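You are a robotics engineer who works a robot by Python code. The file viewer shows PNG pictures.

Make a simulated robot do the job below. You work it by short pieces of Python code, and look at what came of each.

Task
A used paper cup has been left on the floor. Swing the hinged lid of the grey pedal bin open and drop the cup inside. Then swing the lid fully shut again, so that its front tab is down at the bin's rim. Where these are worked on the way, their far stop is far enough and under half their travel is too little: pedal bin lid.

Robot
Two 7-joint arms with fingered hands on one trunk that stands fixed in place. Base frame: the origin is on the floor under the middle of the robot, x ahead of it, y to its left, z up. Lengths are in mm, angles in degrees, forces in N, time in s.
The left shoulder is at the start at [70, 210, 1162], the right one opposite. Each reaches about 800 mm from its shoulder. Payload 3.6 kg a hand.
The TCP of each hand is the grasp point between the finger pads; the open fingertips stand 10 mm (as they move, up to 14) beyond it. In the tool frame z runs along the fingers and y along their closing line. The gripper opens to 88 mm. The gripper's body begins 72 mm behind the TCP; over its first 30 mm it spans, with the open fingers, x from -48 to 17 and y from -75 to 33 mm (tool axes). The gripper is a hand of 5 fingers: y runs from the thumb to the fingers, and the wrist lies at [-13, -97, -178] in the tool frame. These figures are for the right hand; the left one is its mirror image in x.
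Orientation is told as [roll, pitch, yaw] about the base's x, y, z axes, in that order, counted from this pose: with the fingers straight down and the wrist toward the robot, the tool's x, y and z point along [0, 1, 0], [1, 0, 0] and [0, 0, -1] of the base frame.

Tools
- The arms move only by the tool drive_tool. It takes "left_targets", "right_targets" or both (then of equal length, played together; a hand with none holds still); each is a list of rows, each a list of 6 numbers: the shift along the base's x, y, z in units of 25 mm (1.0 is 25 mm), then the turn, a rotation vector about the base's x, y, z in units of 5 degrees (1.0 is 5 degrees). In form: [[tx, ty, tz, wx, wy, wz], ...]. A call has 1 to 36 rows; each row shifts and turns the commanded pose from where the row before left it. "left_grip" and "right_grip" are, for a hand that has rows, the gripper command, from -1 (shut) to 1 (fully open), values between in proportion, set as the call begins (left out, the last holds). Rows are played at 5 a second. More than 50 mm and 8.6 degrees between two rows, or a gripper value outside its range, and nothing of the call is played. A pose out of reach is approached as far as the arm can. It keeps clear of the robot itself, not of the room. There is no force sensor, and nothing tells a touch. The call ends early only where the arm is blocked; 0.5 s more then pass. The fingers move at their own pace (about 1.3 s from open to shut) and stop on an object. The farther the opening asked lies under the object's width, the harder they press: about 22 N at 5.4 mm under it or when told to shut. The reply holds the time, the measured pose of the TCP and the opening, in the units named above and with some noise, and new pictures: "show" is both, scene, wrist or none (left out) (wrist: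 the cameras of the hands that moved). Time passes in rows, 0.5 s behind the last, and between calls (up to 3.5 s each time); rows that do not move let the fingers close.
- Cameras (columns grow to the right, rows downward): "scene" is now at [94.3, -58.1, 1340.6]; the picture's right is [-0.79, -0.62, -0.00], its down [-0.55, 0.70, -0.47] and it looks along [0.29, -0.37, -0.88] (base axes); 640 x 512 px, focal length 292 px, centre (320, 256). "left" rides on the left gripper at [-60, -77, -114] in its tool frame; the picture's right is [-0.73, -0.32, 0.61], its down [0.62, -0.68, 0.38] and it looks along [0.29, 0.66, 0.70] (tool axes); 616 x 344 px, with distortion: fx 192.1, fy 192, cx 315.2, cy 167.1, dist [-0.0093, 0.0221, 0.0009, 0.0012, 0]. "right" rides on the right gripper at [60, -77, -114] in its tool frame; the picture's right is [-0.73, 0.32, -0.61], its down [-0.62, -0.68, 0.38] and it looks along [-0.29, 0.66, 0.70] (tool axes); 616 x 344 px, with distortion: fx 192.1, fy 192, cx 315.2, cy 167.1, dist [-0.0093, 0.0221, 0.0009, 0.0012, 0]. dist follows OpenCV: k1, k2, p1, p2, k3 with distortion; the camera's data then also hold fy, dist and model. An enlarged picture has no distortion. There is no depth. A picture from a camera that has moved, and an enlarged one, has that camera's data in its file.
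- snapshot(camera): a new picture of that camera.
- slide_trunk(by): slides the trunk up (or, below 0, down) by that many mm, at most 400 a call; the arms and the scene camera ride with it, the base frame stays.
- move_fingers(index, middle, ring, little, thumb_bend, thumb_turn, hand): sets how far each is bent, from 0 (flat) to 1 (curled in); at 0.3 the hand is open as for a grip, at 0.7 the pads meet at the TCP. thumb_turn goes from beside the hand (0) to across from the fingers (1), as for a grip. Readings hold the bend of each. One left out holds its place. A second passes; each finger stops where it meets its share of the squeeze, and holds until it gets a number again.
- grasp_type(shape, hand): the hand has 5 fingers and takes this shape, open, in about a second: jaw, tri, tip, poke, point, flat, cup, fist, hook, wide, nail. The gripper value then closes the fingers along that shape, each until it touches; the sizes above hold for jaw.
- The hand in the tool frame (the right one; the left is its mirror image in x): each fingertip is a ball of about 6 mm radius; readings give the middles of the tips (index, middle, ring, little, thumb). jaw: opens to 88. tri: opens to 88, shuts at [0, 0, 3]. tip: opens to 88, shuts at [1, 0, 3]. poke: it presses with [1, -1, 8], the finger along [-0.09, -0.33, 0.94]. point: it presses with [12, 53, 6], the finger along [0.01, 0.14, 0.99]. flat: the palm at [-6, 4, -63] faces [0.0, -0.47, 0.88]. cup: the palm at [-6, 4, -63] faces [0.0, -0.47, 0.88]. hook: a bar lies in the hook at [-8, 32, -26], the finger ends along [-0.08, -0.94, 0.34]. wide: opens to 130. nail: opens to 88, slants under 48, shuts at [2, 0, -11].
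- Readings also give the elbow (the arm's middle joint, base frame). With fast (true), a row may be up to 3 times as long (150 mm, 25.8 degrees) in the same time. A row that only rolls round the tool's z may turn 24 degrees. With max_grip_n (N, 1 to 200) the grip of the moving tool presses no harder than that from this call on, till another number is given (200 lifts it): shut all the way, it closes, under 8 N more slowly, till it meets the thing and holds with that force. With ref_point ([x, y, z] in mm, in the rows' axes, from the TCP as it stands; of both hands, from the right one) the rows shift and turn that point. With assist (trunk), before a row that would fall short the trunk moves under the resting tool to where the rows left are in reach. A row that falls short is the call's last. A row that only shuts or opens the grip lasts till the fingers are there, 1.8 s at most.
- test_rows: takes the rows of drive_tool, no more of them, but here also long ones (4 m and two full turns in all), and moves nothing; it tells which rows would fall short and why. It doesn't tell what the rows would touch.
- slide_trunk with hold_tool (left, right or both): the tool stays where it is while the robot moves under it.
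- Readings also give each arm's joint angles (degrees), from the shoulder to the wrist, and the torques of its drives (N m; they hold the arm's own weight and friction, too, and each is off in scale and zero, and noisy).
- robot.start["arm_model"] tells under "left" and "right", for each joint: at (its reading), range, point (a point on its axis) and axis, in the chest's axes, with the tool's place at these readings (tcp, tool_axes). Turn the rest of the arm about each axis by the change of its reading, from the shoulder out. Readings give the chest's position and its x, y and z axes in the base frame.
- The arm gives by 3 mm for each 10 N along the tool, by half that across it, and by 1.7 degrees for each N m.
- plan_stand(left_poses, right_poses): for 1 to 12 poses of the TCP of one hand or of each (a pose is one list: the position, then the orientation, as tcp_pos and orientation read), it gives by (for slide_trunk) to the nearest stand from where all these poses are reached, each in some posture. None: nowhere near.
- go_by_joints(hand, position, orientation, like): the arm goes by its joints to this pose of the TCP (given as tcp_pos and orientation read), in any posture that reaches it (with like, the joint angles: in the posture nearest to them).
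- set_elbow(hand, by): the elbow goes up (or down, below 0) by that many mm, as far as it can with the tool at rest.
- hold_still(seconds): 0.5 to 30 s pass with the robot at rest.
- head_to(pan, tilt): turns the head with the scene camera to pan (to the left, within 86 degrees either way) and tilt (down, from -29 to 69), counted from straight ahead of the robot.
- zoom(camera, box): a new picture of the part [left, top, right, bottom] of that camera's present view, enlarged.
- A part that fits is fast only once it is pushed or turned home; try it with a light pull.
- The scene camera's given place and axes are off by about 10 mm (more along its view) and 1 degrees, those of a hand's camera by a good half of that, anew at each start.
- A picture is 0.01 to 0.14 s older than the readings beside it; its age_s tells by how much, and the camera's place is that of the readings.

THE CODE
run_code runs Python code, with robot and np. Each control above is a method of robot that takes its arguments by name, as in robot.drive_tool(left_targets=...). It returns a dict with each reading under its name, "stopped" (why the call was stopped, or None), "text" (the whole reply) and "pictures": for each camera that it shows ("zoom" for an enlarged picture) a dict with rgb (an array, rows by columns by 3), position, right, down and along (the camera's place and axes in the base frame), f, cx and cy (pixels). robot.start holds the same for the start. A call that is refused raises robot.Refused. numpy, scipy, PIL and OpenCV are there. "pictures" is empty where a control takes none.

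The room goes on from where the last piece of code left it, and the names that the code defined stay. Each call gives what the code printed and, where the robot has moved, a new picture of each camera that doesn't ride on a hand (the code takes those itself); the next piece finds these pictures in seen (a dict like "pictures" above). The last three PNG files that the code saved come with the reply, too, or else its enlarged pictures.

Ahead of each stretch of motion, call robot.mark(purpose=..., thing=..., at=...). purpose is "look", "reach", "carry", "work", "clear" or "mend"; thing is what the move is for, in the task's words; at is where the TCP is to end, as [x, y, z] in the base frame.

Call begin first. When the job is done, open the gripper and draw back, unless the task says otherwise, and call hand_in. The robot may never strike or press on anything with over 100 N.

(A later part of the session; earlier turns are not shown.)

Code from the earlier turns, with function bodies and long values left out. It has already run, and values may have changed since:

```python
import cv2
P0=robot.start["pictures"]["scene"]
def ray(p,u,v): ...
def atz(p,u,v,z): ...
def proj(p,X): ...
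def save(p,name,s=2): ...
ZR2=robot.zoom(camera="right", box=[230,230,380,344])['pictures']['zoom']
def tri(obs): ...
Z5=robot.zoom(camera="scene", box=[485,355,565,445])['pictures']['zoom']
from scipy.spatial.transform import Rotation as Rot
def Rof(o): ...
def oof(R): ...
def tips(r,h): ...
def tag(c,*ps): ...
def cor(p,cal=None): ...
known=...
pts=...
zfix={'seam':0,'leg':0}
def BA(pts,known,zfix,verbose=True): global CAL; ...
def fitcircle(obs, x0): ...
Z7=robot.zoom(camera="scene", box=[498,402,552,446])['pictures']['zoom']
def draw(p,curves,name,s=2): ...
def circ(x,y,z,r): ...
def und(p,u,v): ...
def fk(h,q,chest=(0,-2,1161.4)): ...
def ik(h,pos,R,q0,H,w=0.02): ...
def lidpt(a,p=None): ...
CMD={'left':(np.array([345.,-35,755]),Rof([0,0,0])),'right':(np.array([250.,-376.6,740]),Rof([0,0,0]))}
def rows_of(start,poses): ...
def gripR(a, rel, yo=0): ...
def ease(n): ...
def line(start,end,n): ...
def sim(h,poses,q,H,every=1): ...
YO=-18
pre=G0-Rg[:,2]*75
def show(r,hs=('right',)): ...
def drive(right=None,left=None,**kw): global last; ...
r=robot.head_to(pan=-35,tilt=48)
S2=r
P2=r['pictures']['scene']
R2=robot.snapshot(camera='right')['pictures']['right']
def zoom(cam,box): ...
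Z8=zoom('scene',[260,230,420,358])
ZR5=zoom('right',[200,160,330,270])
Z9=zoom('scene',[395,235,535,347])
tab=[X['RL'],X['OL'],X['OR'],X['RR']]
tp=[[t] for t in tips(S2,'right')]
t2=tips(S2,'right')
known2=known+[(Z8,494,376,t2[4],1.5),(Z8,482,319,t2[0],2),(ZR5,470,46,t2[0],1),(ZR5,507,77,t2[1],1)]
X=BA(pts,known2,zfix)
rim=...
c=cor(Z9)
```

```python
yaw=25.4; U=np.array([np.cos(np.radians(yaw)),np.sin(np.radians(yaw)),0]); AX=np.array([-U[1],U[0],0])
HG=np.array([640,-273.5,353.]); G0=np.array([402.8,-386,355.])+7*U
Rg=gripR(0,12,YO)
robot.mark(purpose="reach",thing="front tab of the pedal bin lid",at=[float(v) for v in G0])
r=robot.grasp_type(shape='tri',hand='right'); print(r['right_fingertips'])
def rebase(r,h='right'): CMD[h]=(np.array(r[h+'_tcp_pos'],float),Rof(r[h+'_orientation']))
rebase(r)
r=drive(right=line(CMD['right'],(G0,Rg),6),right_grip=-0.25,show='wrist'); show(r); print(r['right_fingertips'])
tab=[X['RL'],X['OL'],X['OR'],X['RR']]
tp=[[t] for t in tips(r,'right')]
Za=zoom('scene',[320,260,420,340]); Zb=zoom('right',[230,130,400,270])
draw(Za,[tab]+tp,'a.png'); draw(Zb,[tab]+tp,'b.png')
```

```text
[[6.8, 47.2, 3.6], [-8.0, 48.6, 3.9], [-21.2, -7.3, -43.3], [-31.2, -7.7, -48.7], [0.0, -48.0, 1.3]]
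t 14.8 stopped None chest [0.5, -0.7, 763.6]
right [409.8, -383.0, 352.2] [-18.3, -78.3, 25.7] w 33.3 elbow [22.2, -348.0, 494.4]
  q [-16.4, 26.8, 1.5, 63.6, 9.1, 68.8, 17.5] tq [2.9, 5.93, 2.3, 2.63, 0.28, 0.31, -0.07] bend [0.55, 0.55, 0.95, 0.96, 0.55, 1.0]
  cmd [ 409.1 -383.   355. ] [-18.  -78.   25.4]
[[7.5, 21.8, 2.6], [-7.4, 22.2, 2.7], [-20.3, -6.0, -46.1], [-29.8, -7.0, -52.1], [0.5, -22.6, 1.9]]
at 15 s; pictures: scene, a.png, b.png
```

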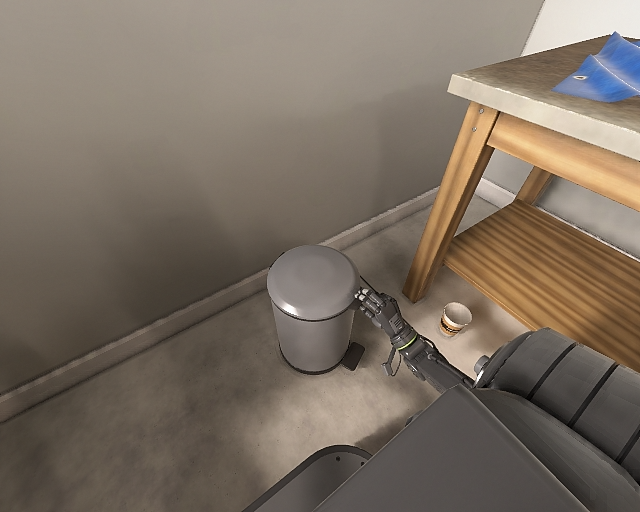

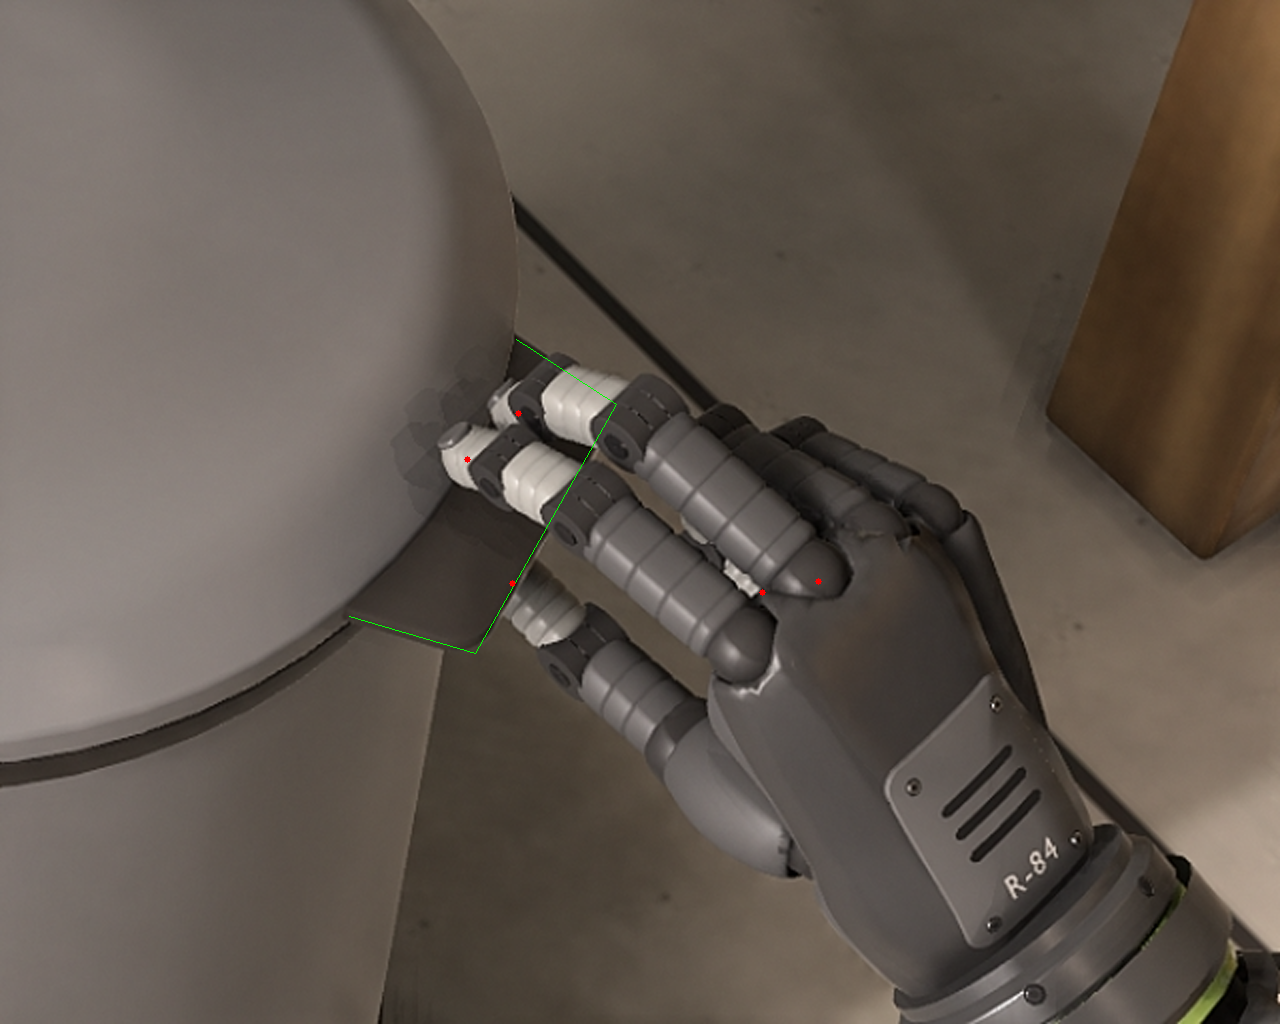

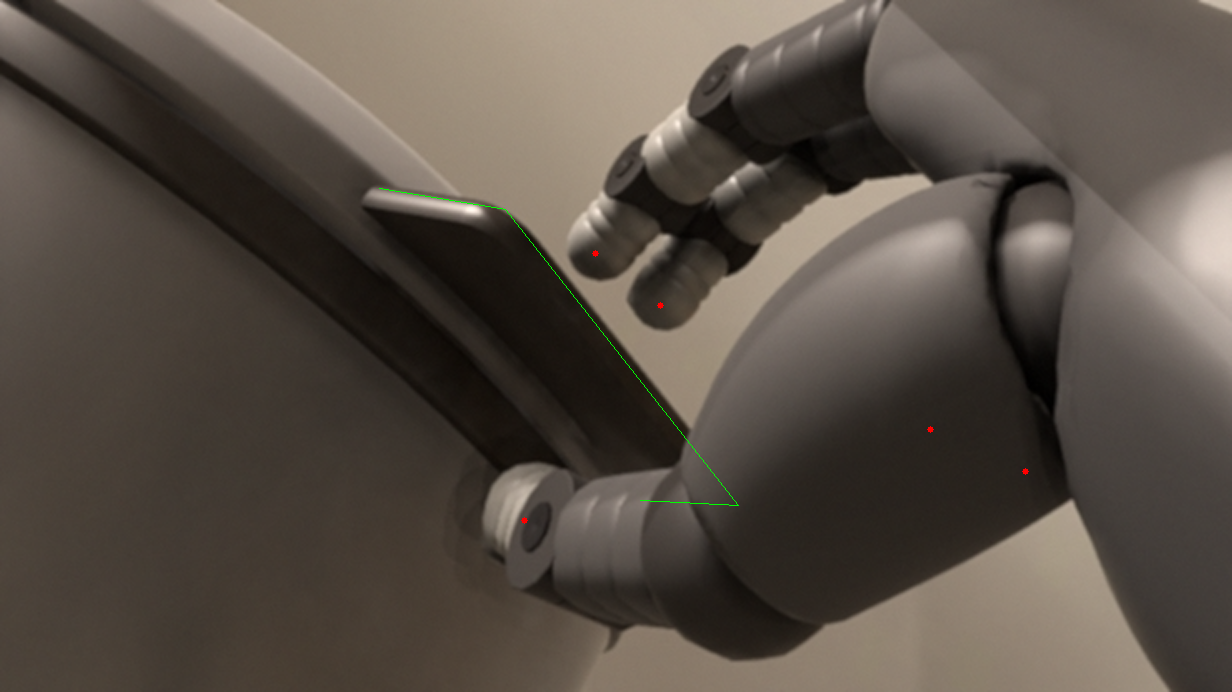

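```python
G0=np.array([409.6,-383,352.4]); HG=np.array([640,-273.5,352.]); CMD['right']=(G0.copy(),gripR(0,12,YO))
def arc(a0,a1,n):
    return [(lidpt(a),gripR(a,12-a*.25,YO)) for a in a0+(a1-a0)*ease(n)]
robot.mark(purpose="work",thing="pedal bin lid",at=[float(v) for v in lidpt(45)])
r=drive(right=[CMD['right']],right_grip=-1,max_grip_n=10); show(r); print(r['right_fingertips'])
if r['right_width']<9:
    r=drive(right=arc(0,45,10),show='wrist'); show(r); print(r['right_fingertips'])
def lidview(r,a,box=[230,150,430,390]):
    T=[lidpt(a,x) for x in tab]
    Za=zoom('scene',box); Zb=zoom('right',[200,120,400,280])
    cs=[T,circ(533,-324.5,345,123),circ(533,-324.5,0,120),[HG-35*AX,HG+35*AX]]
    draw(Za,cs,'a.png'); draw(Zb,[T],'b.png'); return Za,Zb
Za45,Zb45=lidview(r,45)
```

```text
t 17.1 stopped None chest [0.5, -0.7, 763.5]
right [410.1, -382.7, 352.2] [-18.3, -78.3, 25.6] w 4.0 elbow [22.2, -348.0, 494.4]
  q [-16.4, 26.7, 1.5, 63.7, 9.1, 68.7, 17.5] tq [2.39, 6.13, 2.44, 2.33, 0.3, 0.39, -0.06] bend [0.68, 0.7, 0.97, 0.98, 0.72, 1.0]
  cmd [ 409.6 -383.   352.4] [-18.  -78.   25.4]
[[6.9, 8.5, 2.9], [-8.3, 7.8, 1.4], [-21.2, -6.4, -48.6], [-30.2, -7.6, -54.3], [0.3, -5.7, 2.4]]
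t 19.6 stopped None chest [0.7, -0.9, 763.5]
right [476.8, -350.5, 531.6] [-17.7, -44.3, 25.2] w 3.5 elbow [0.5, -460.0, 596.1]
  q [-30.9, 52.5, 16.3, 123.8, 18.3, -11.3, 22.2] tq [5.17, 7.89, 5.52, 2.86, -0.03, 0.43, 0.0] bend [0.69, 0.69, 1.0, 1.0, 0.69, 1.0]
  cmd [ 477.3 -350.8  532.7] [-18.  -44.2  25.4]
[[6.9, 8.5, 2.9], [-6.7, 6.8, 2.6], [-21.2, -4.3, -55.2], [-30.8, -4.0, -59.6], [0.3, -5.7, 2.4]]
at 20 s; pictures: scene, a.png, b.png
```

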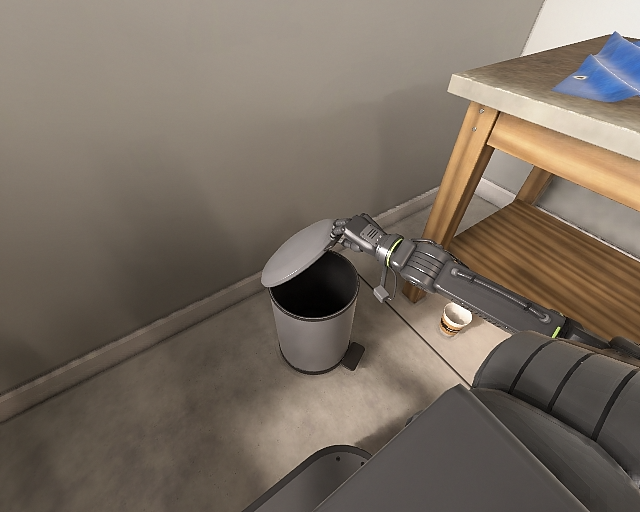

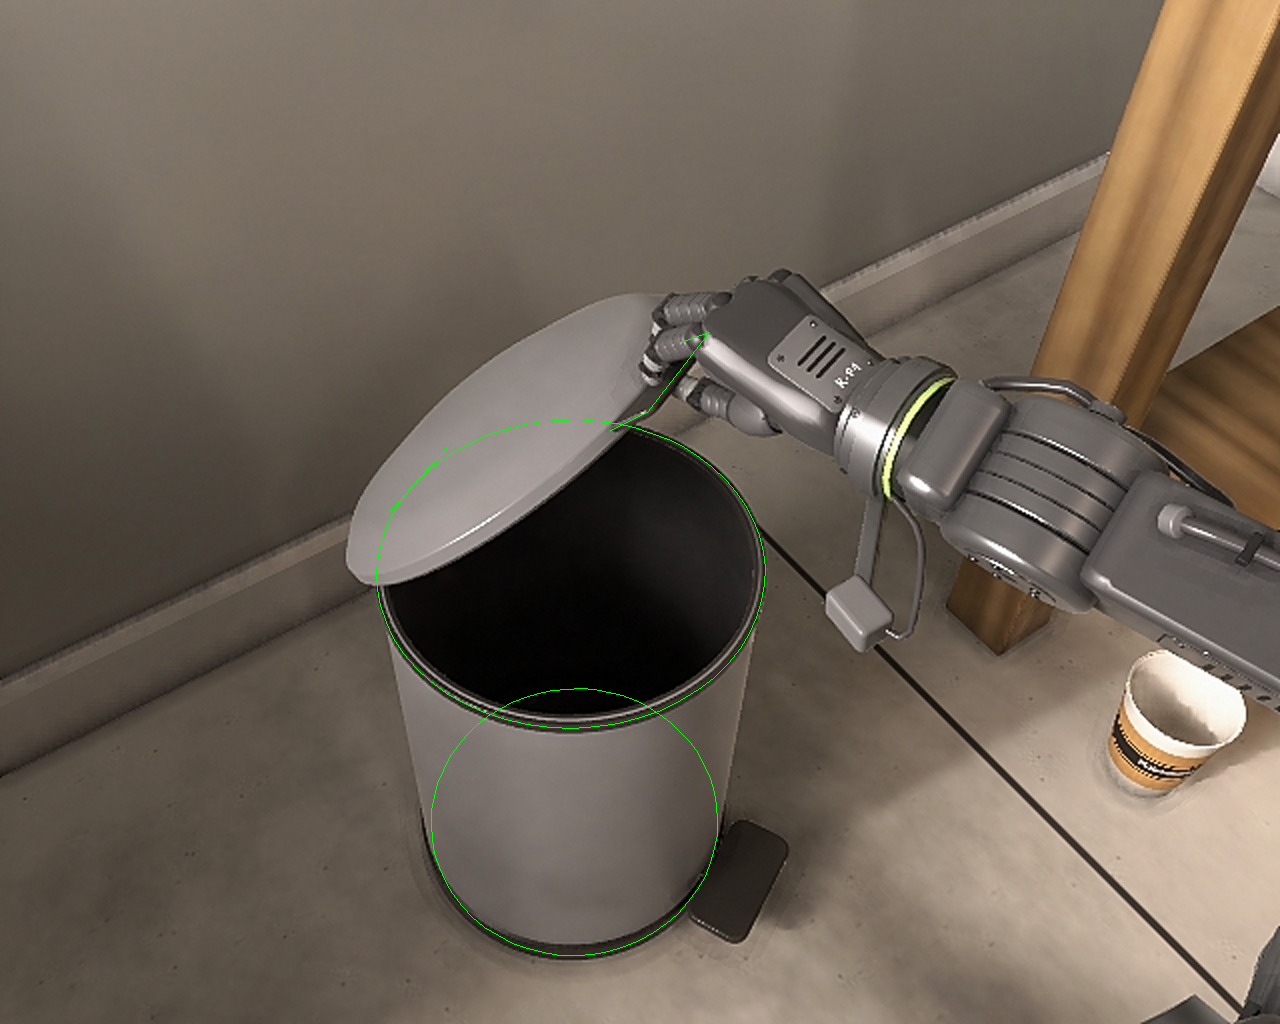

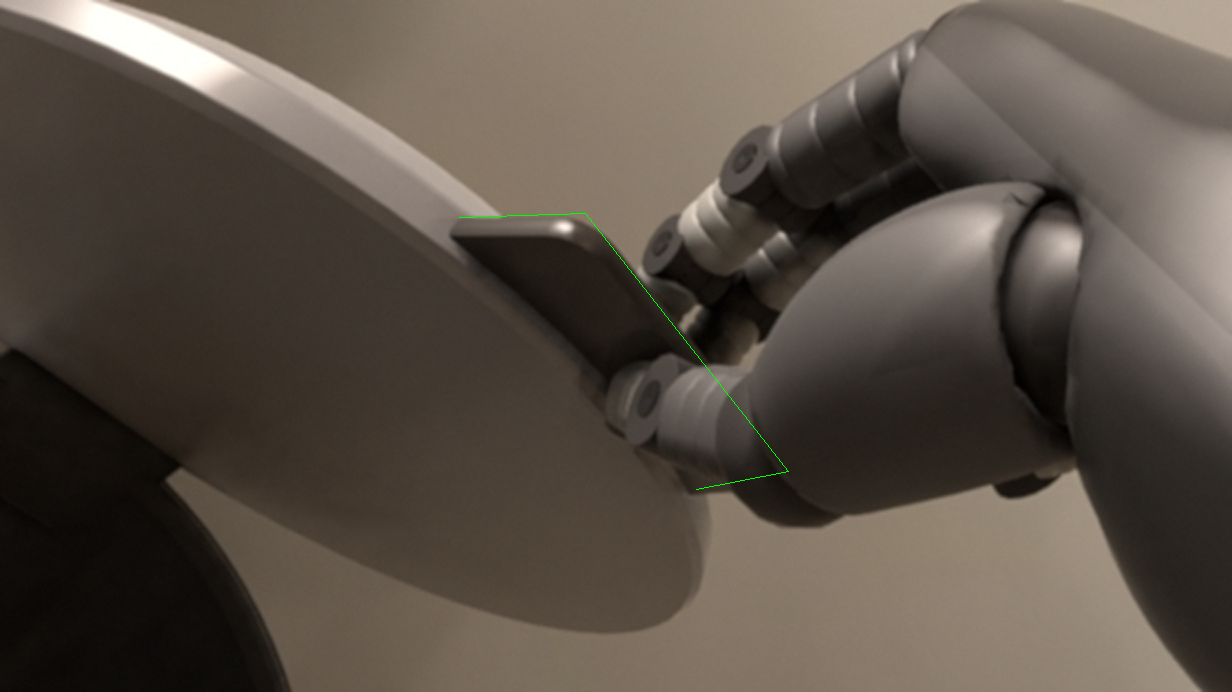

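```python
REF=zoom('scene',[255,290,385,394])
def binshift():
    Zn=zoom('scene',[255,290,385,394]); out=[]
    g0=cv2.cvtColor(REF['rgb'],cv2.COLOR_RGB2GRAY).astype(np.float32); g1=cv2.cvtColor(Zn['rgb'],cv2.COLOR_RGB2GRAY).astype(np.float32)
    for nm,(x0,y0,x1,y1) in {'rim':(110,95,420,175),'foot':(110,320,380,430),'pedal':(410,240,560,410)}.items():
        m=cv2.matchTemplate(g1,g0[y0:y1,x0:x1],cv2.TM_CCOEFF_NORMED); _,s,_,l=cv2.minMaxLoc(m); out.append((nm,l[0]-x0,l[1]-y0,round(s,2)))
    print(out); return Zn
robot.mark(purpose="work",thing="pedal bin lid",at=[float(v) for v in lidpt(82)])
r=drive(right=arc(45,82,9)); show(r); print(r['right_fingertips'])
binshift()
Za82,Zb82=lidview(r,82,[200,150,420,390])
```

```text
t 22.0 stopped None chest [0.0, -1.6, 764.7]
right [608.4, -289.3, 606.3] [-18.0, -16.6, 25.3] w 4.5 elbow [224.9, -443.2, 641.5]
  q [43.5, 52.8, -31.2, 106.8, 43.1, -63.1, 7.2] tq [13.38, 3.37, 3.61, 1.75, 0.28, 0.19, 0.03] bend [0.7, 0.69, 1.0, 1.0, 0.69, 1.0]
  cmd [ 608.3 -288.6  604.7] [-18.  -16.5  25.4]
[[7.5, 7.6, 3.2], [-7.1, 7.7, 2.3], [-21.2, -4.3, -55.2], [-30.8, -4.0, -59.6], [-1.0, -6.3, 1.7]]
[('rim', 0, 0, 0.99), ('foot', 0, 0, 1.0), ('pedal', 0, 0, 1.0)]
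at 22 s; pictures: scene, a.png, b.png
```

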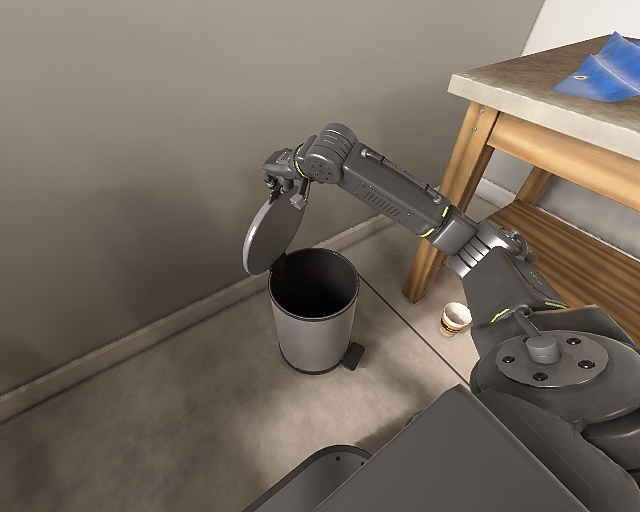

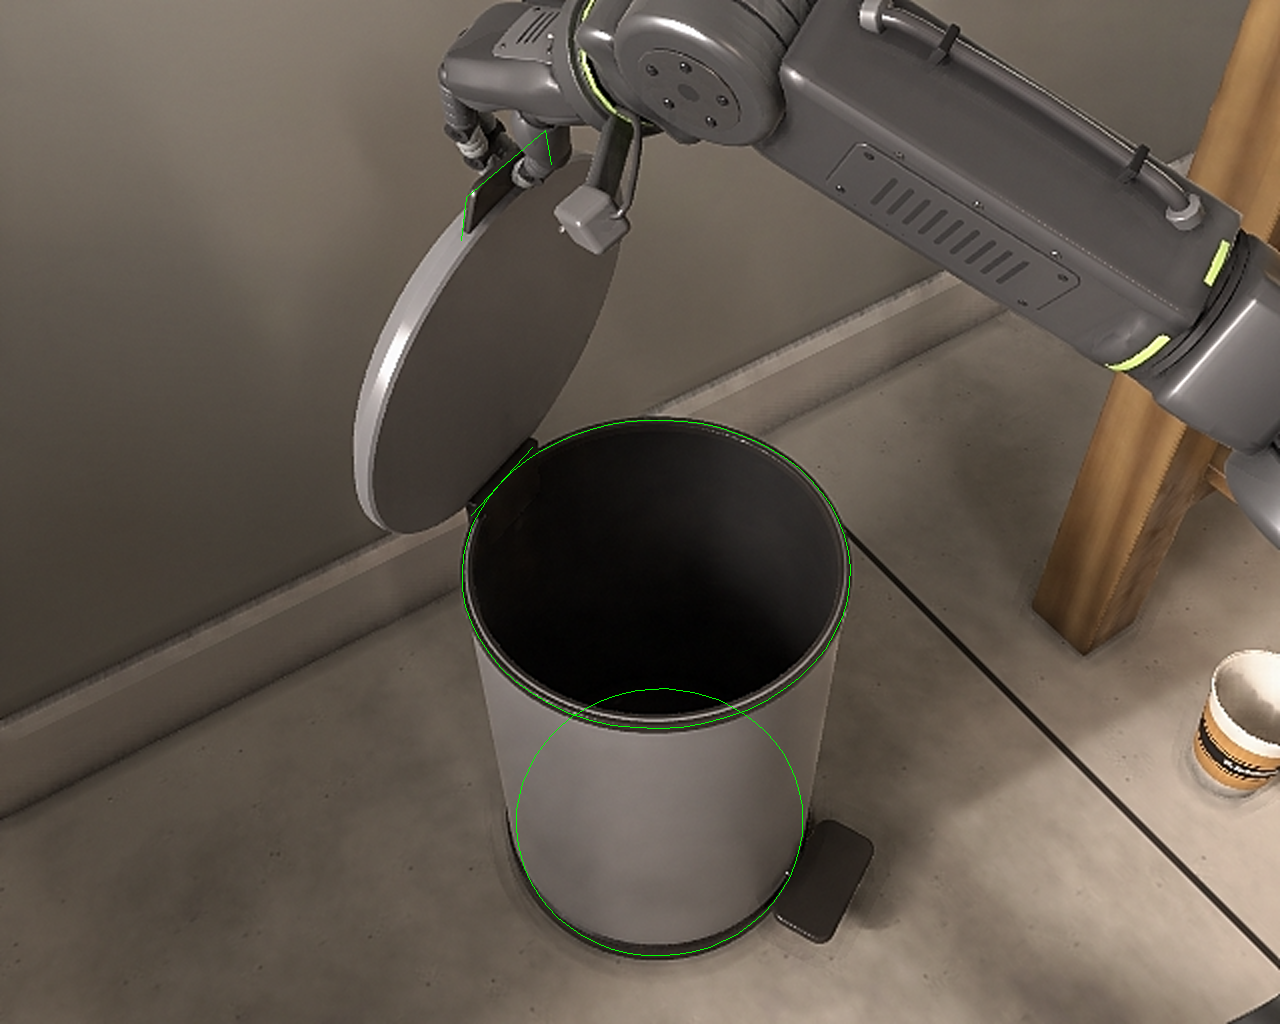

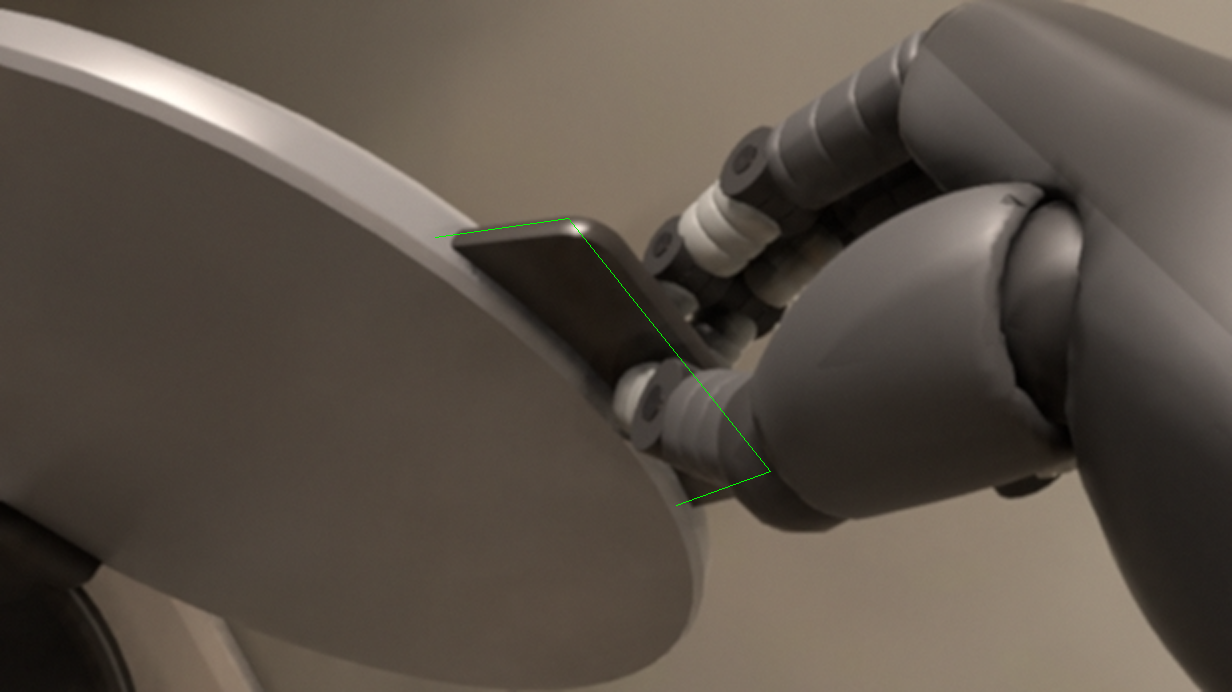

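```python
HG=np.array([641,-273,353.5])
robot.mark(purpose="work",thing="pedal bin lid",at=[float(v) for v in lidpt(95)])
r=drive(right=arc(82,95,5)); show(r); print(r['right_fingertips'])
binshift()
Za95,Zb95=lidview(r,95,[200,150,420,390])
```

```text
t 23.6 stopped None chest [1.3, 0.7, 761.8]
right [660.3, -262.8, 611.2] [-18.1, -6.6, 25.5] w 4.6 elbow [293.0, -396.8, 659.1]
  q [60.3, 40.6, -41.3, 88.3, 44.4, -72.6, 0.0] tq [17.44, 1.28, 4.44, 2.74, 0.52, 0.29, 0.06] bend [0.7, 0.69, 1.0, 1.0, 0.69, 1.0]
  cmd [ 660.2 -264.   608.8] [-18.   -6.7  25.4]
[[7.5, 7.6, 3.2], [-7.1, 7.7, 2.3], [-21.2, -4.3, -55.2], [-30.8, -4.0, -59.6], [-1.0, -6.3, 1.7]]
[('rim', 0, -3, 0.98), ('foot', 0, -2, 0.99), ('pedal', 1, -2, 0.99)]
at 24 s; pictures: scene, a.png, b.png
```

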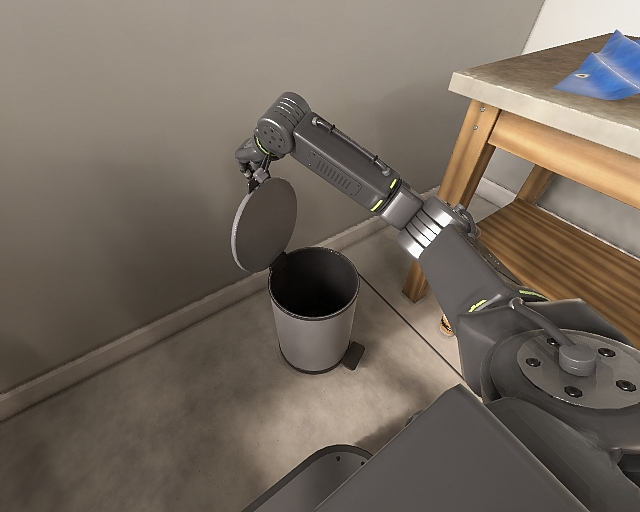

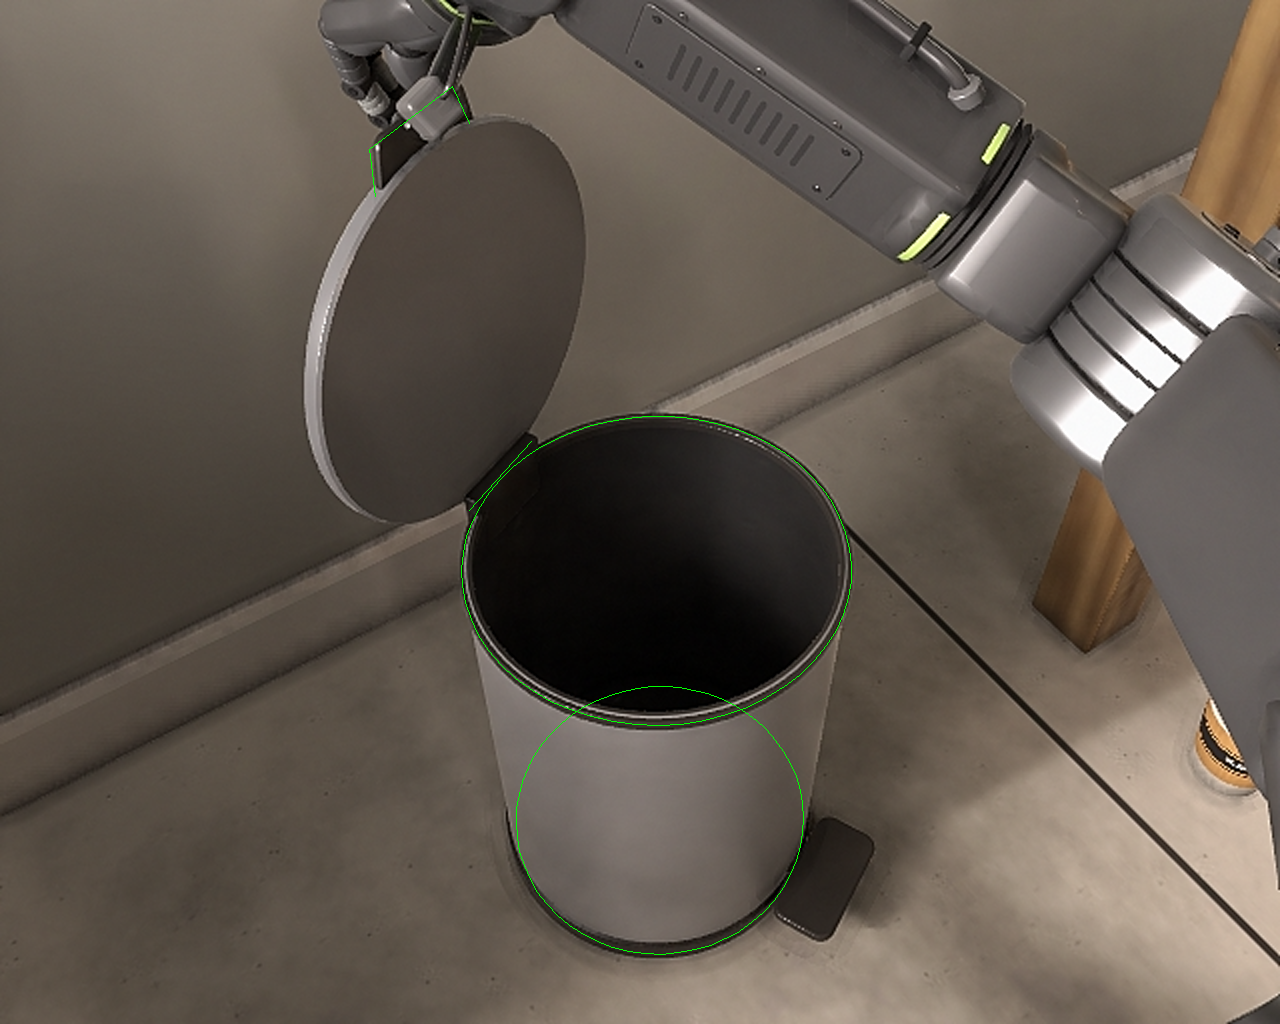

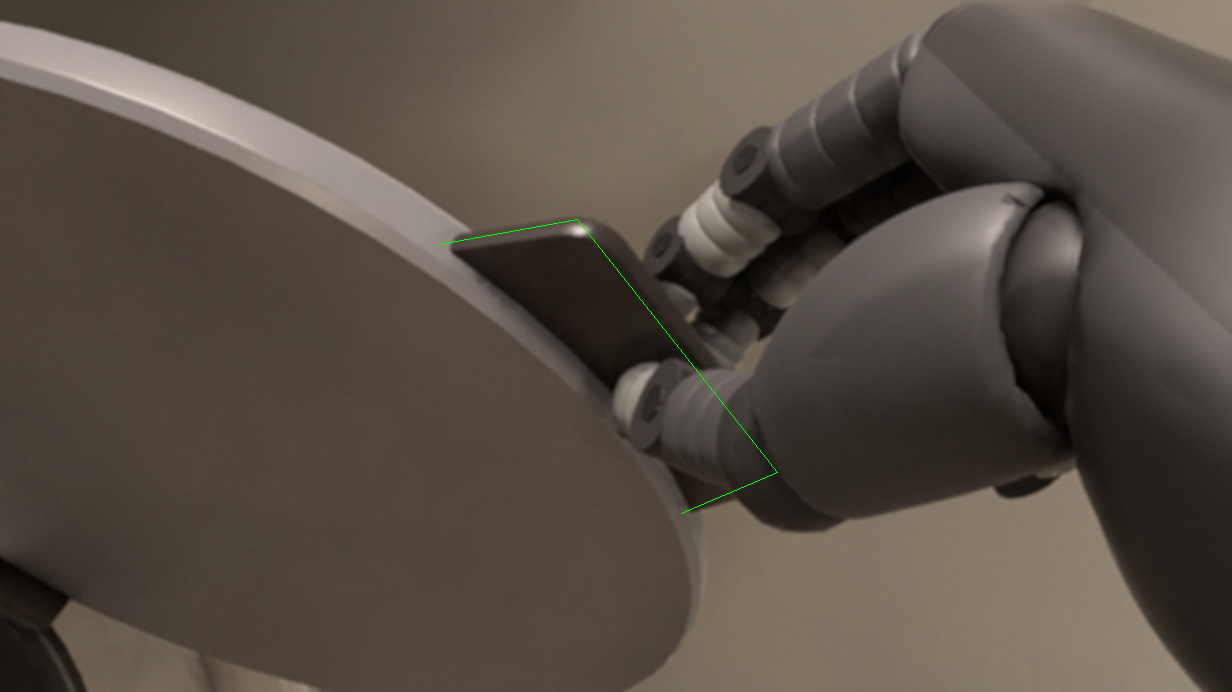

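```python
HG=np.array([642,-272.5,354.5])
robot.mark(purpose="work",thing="pedal bin lid",at=[float(v) for v in lidpt(101)])
r=drive(right=arc(95,101,3)); show(r); print(r['right_fingertips'])
binshift()
Za101,Zb101=lidview(r,101,[200,150,420,390])
```

```text
t 24.7 stopped None chest [1.4, 0.2, 762.1]
right [682.2, -251.4, 609.9] [-17.9, -2.2, 25.7] w 3.3 elbow [321.7, -373.4, 682.3]
  q [67.7, 35.8, -47.8, 77.5, 46.8, -73.3, -2.6] tq [20.82, -0.29, 4.27, 1.85, -0.07, 0.78, 0.04] bend [0.71, 0.7, 1.0, 1.0, 0.7, 1.0]
  cmd [ 684.6 -252.4  607.5] [-18.   -2.2  25.4]
[[7.7, 5.2, 2.1], [-7.9, 5.6, 2.1], [-21.2, -4.3, -55.2], [-30.8, -4.0, -59.6], [0.8, -8.3, 3.2]]
[('rim', -15, -23, 0.99), ('foot', 0, -12, 0.97), ('pedal', 6, -21, 0.95)]
at 25 s; pictures: scene, a.png, b.png
```

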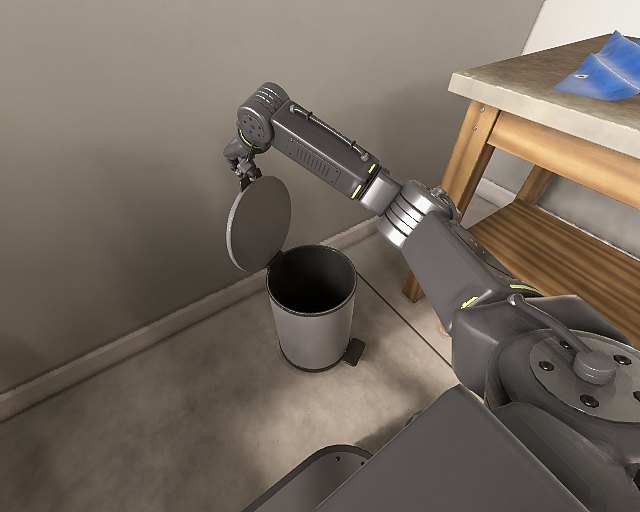

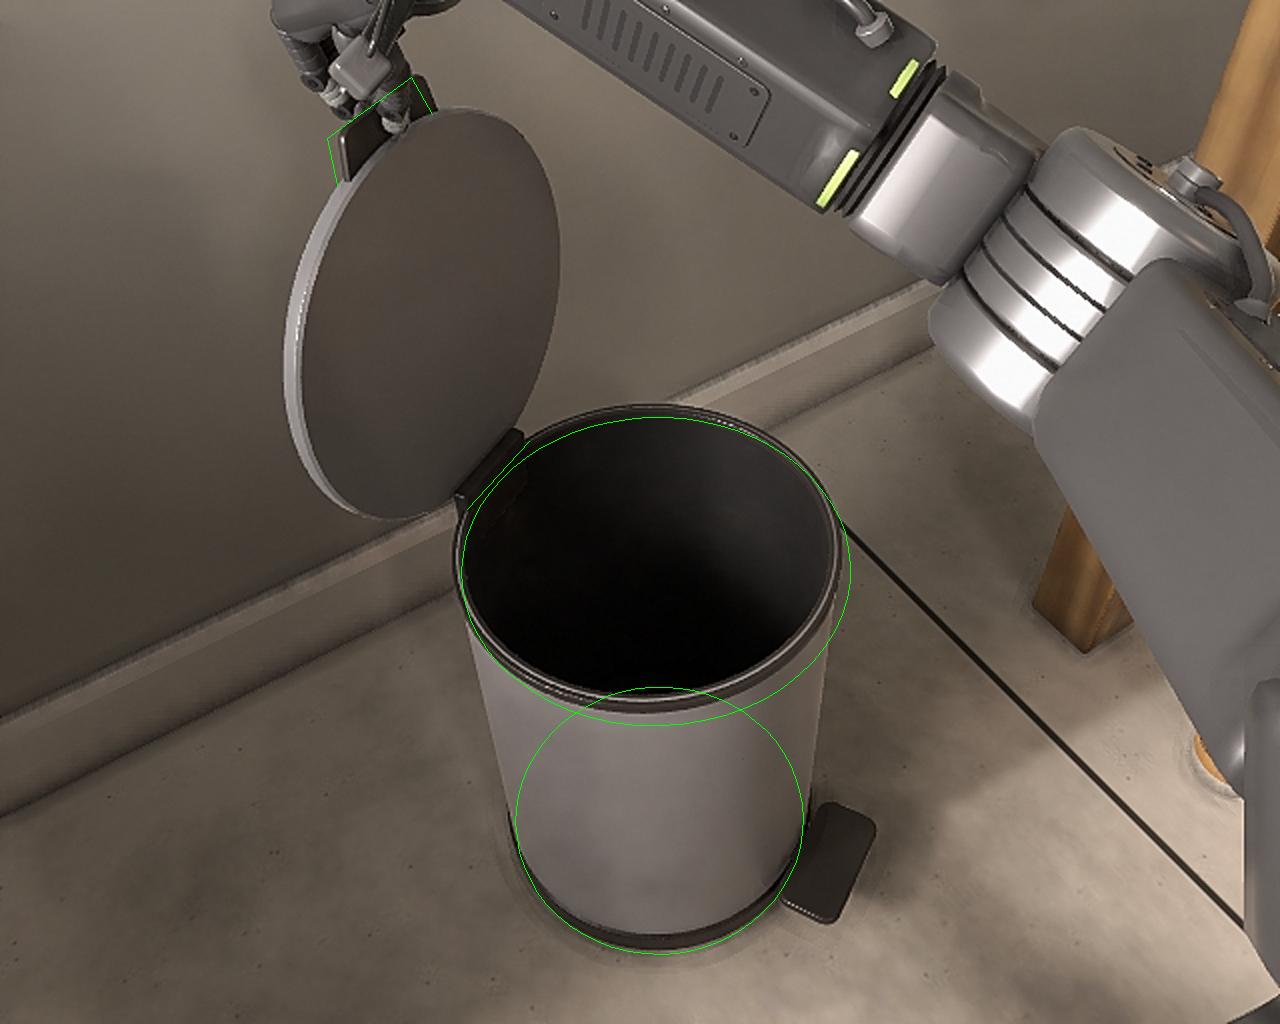

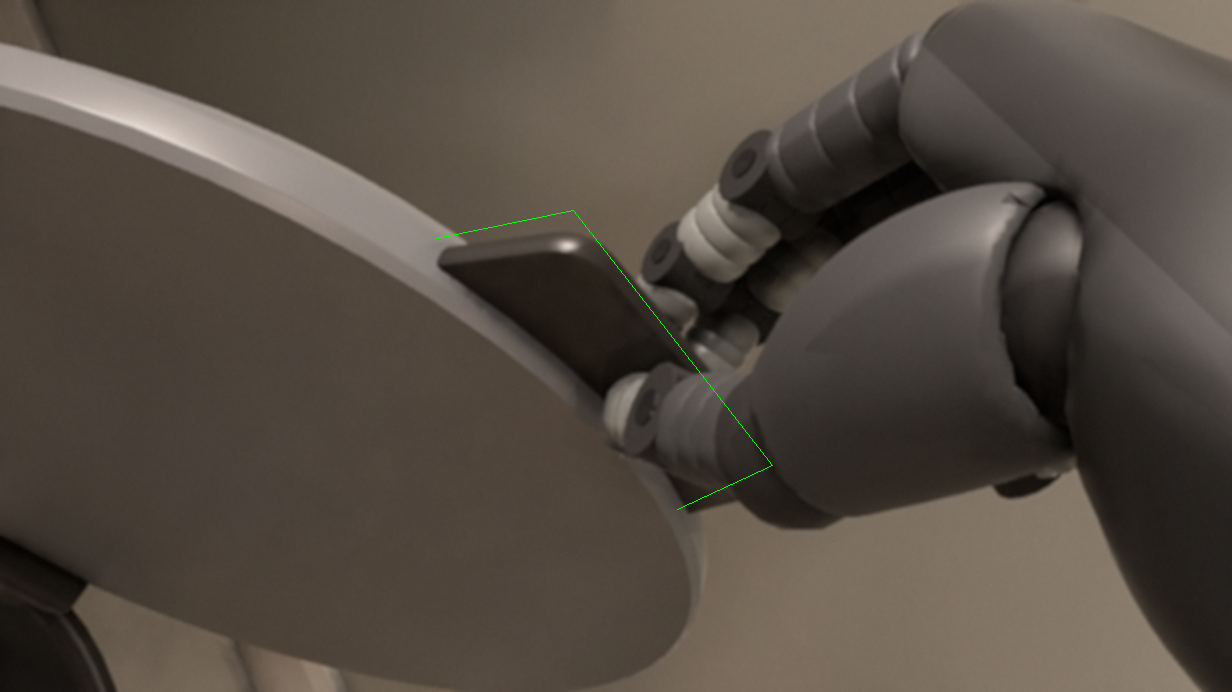

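```python
robot.mark(purpose="mend",thing="pedal bin lid",at=[float(v) for v in lidpt(95)])
r=drive(right=arc(101,95,4)); show(r); print(r['right_fingertips'])
binshift()
Za95b,Zb95b=lidview(r,95,[200,150,420,390])
```

```text
t 26.0 stopped None chest [1.4, 1.2, 761.9]
right [659.7, -263.9, 611.7] [-18.1, -7.0, 25.5] w 3.1 elbow [294.1, -401.0, 669.6]
  q [62.3, 42.4, -44.9, 88.5, 46.3, -70.7, 1.8] tq [18.29, 2.47, 5.36, 2.33, 0.14, 0.3, 0.07] bend [0.7, 0.69, 1.0, 1.0, 0.7, 1.0]
  cmd [ 660.4 -263.9  611. ] [-18.   -6.7  25.4]
[[6.3, 7.3, 3.2], [-8.0, 7.7, 1.8], [-21.2, -4.3, -55.2], [-30.8, -4.0, -59.6], [0.1, -6.0, 1.5]]
[('rim', 3, -11, 0.99), ('foot', 2, -9, 0.99), ('pedal', 7, -16, 0.96)]
at 26 s; pictures: scene, a.png, b.png
```

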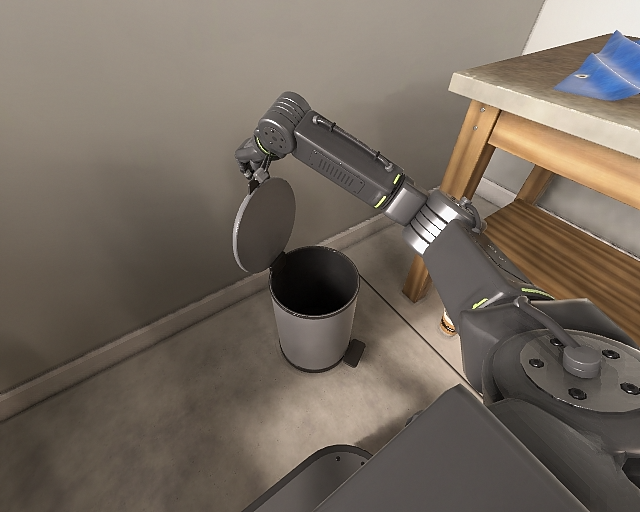

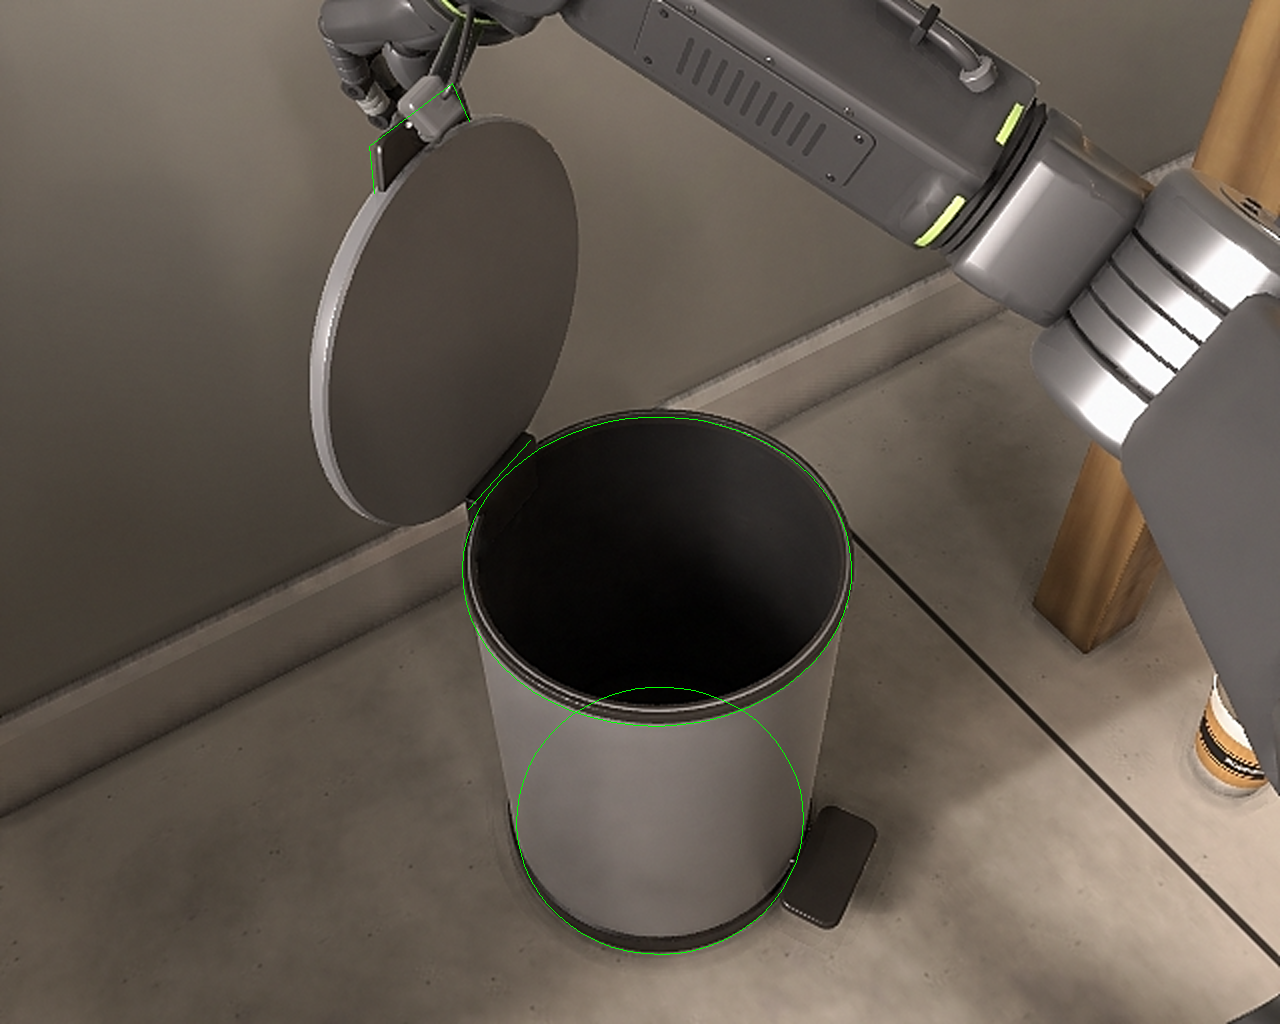

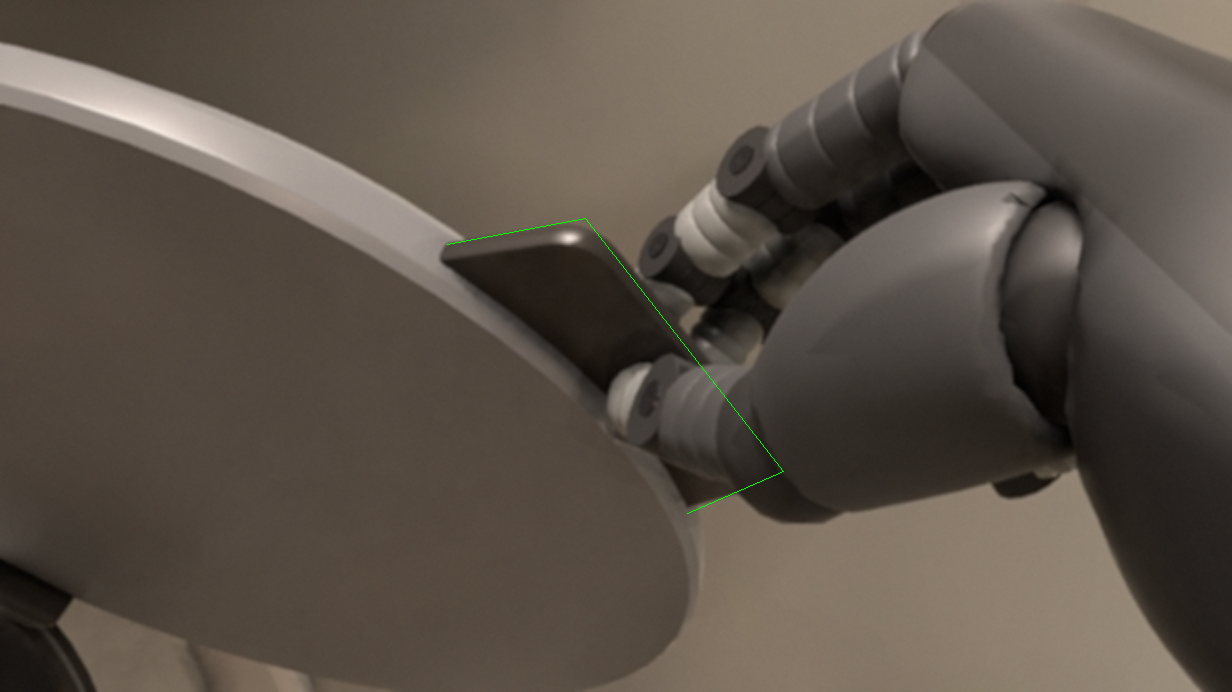

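```python
robot.mark(purpose="clear",thing="pedal bin lid",at=[float(v) for v in CMD['right'][0]])
r=drive(right=[CMD['right']],right_grip=-0.3); show(r); print(r['right_fingertips'])
binshift()
Zo,Zbo=lidview(r,95,[200,150,420,390]); So=r
def Rz(t): return Rot.from_euler('z',t,degrees=True).as_matrix()
def cupR(psi,th): return Rz(psi)@Rof([-th,0,0])
Rc=cupR(-15,25); print(Rc.T.round(2).tolist())
CUP=np.array([289.5,-754,0.])
Gc=np.array([289.5,-754,97.])+4*Rz(-15)@[0,1,0]
prec=Gc-110*Rc[:,2]; print(prec)
```

```text
t 28.5 stopped None chest [1.3, 1.3, 761.9]
right [659.3, -262.0, 612.8] [-18.0, -7.1, 25.7] w 30.8 elbow [293.1, -402.5, 667.8]
  q [62.2, 42.5, -44.9, 88.7, 46.3, -70.8, 2.0] tq [18.77, 2.97, 5.62, 2.02, -0.12, 0.27, 0.02] bend [0.57, 0.56, 0.95, 0.96, 0.56, 1.0]
  cmd [ 660.4 -263.9  611. ] [-18.   -6.7  25.4]
[[7.6, 20.8, 3.3], [-7.8, 20.9, 4.1], [-20.5, -5.9, -46.8], [-29.4, -6.5, -52.2], [-0.3, -21.3, 2.3]]
[('rim', 3, -11, 0.99), ('foot', 2, -9, 0.99), ('pedal', 7, -16, 0.96)]
[[0.23, 0.88, -0.42], [0.97, -0.26, 0.0], [-0.11, -0.41, -0.91]]
[ 302.6 -705.2  196.7]
at 28 s; pictures: scene, a.png, b.png
```

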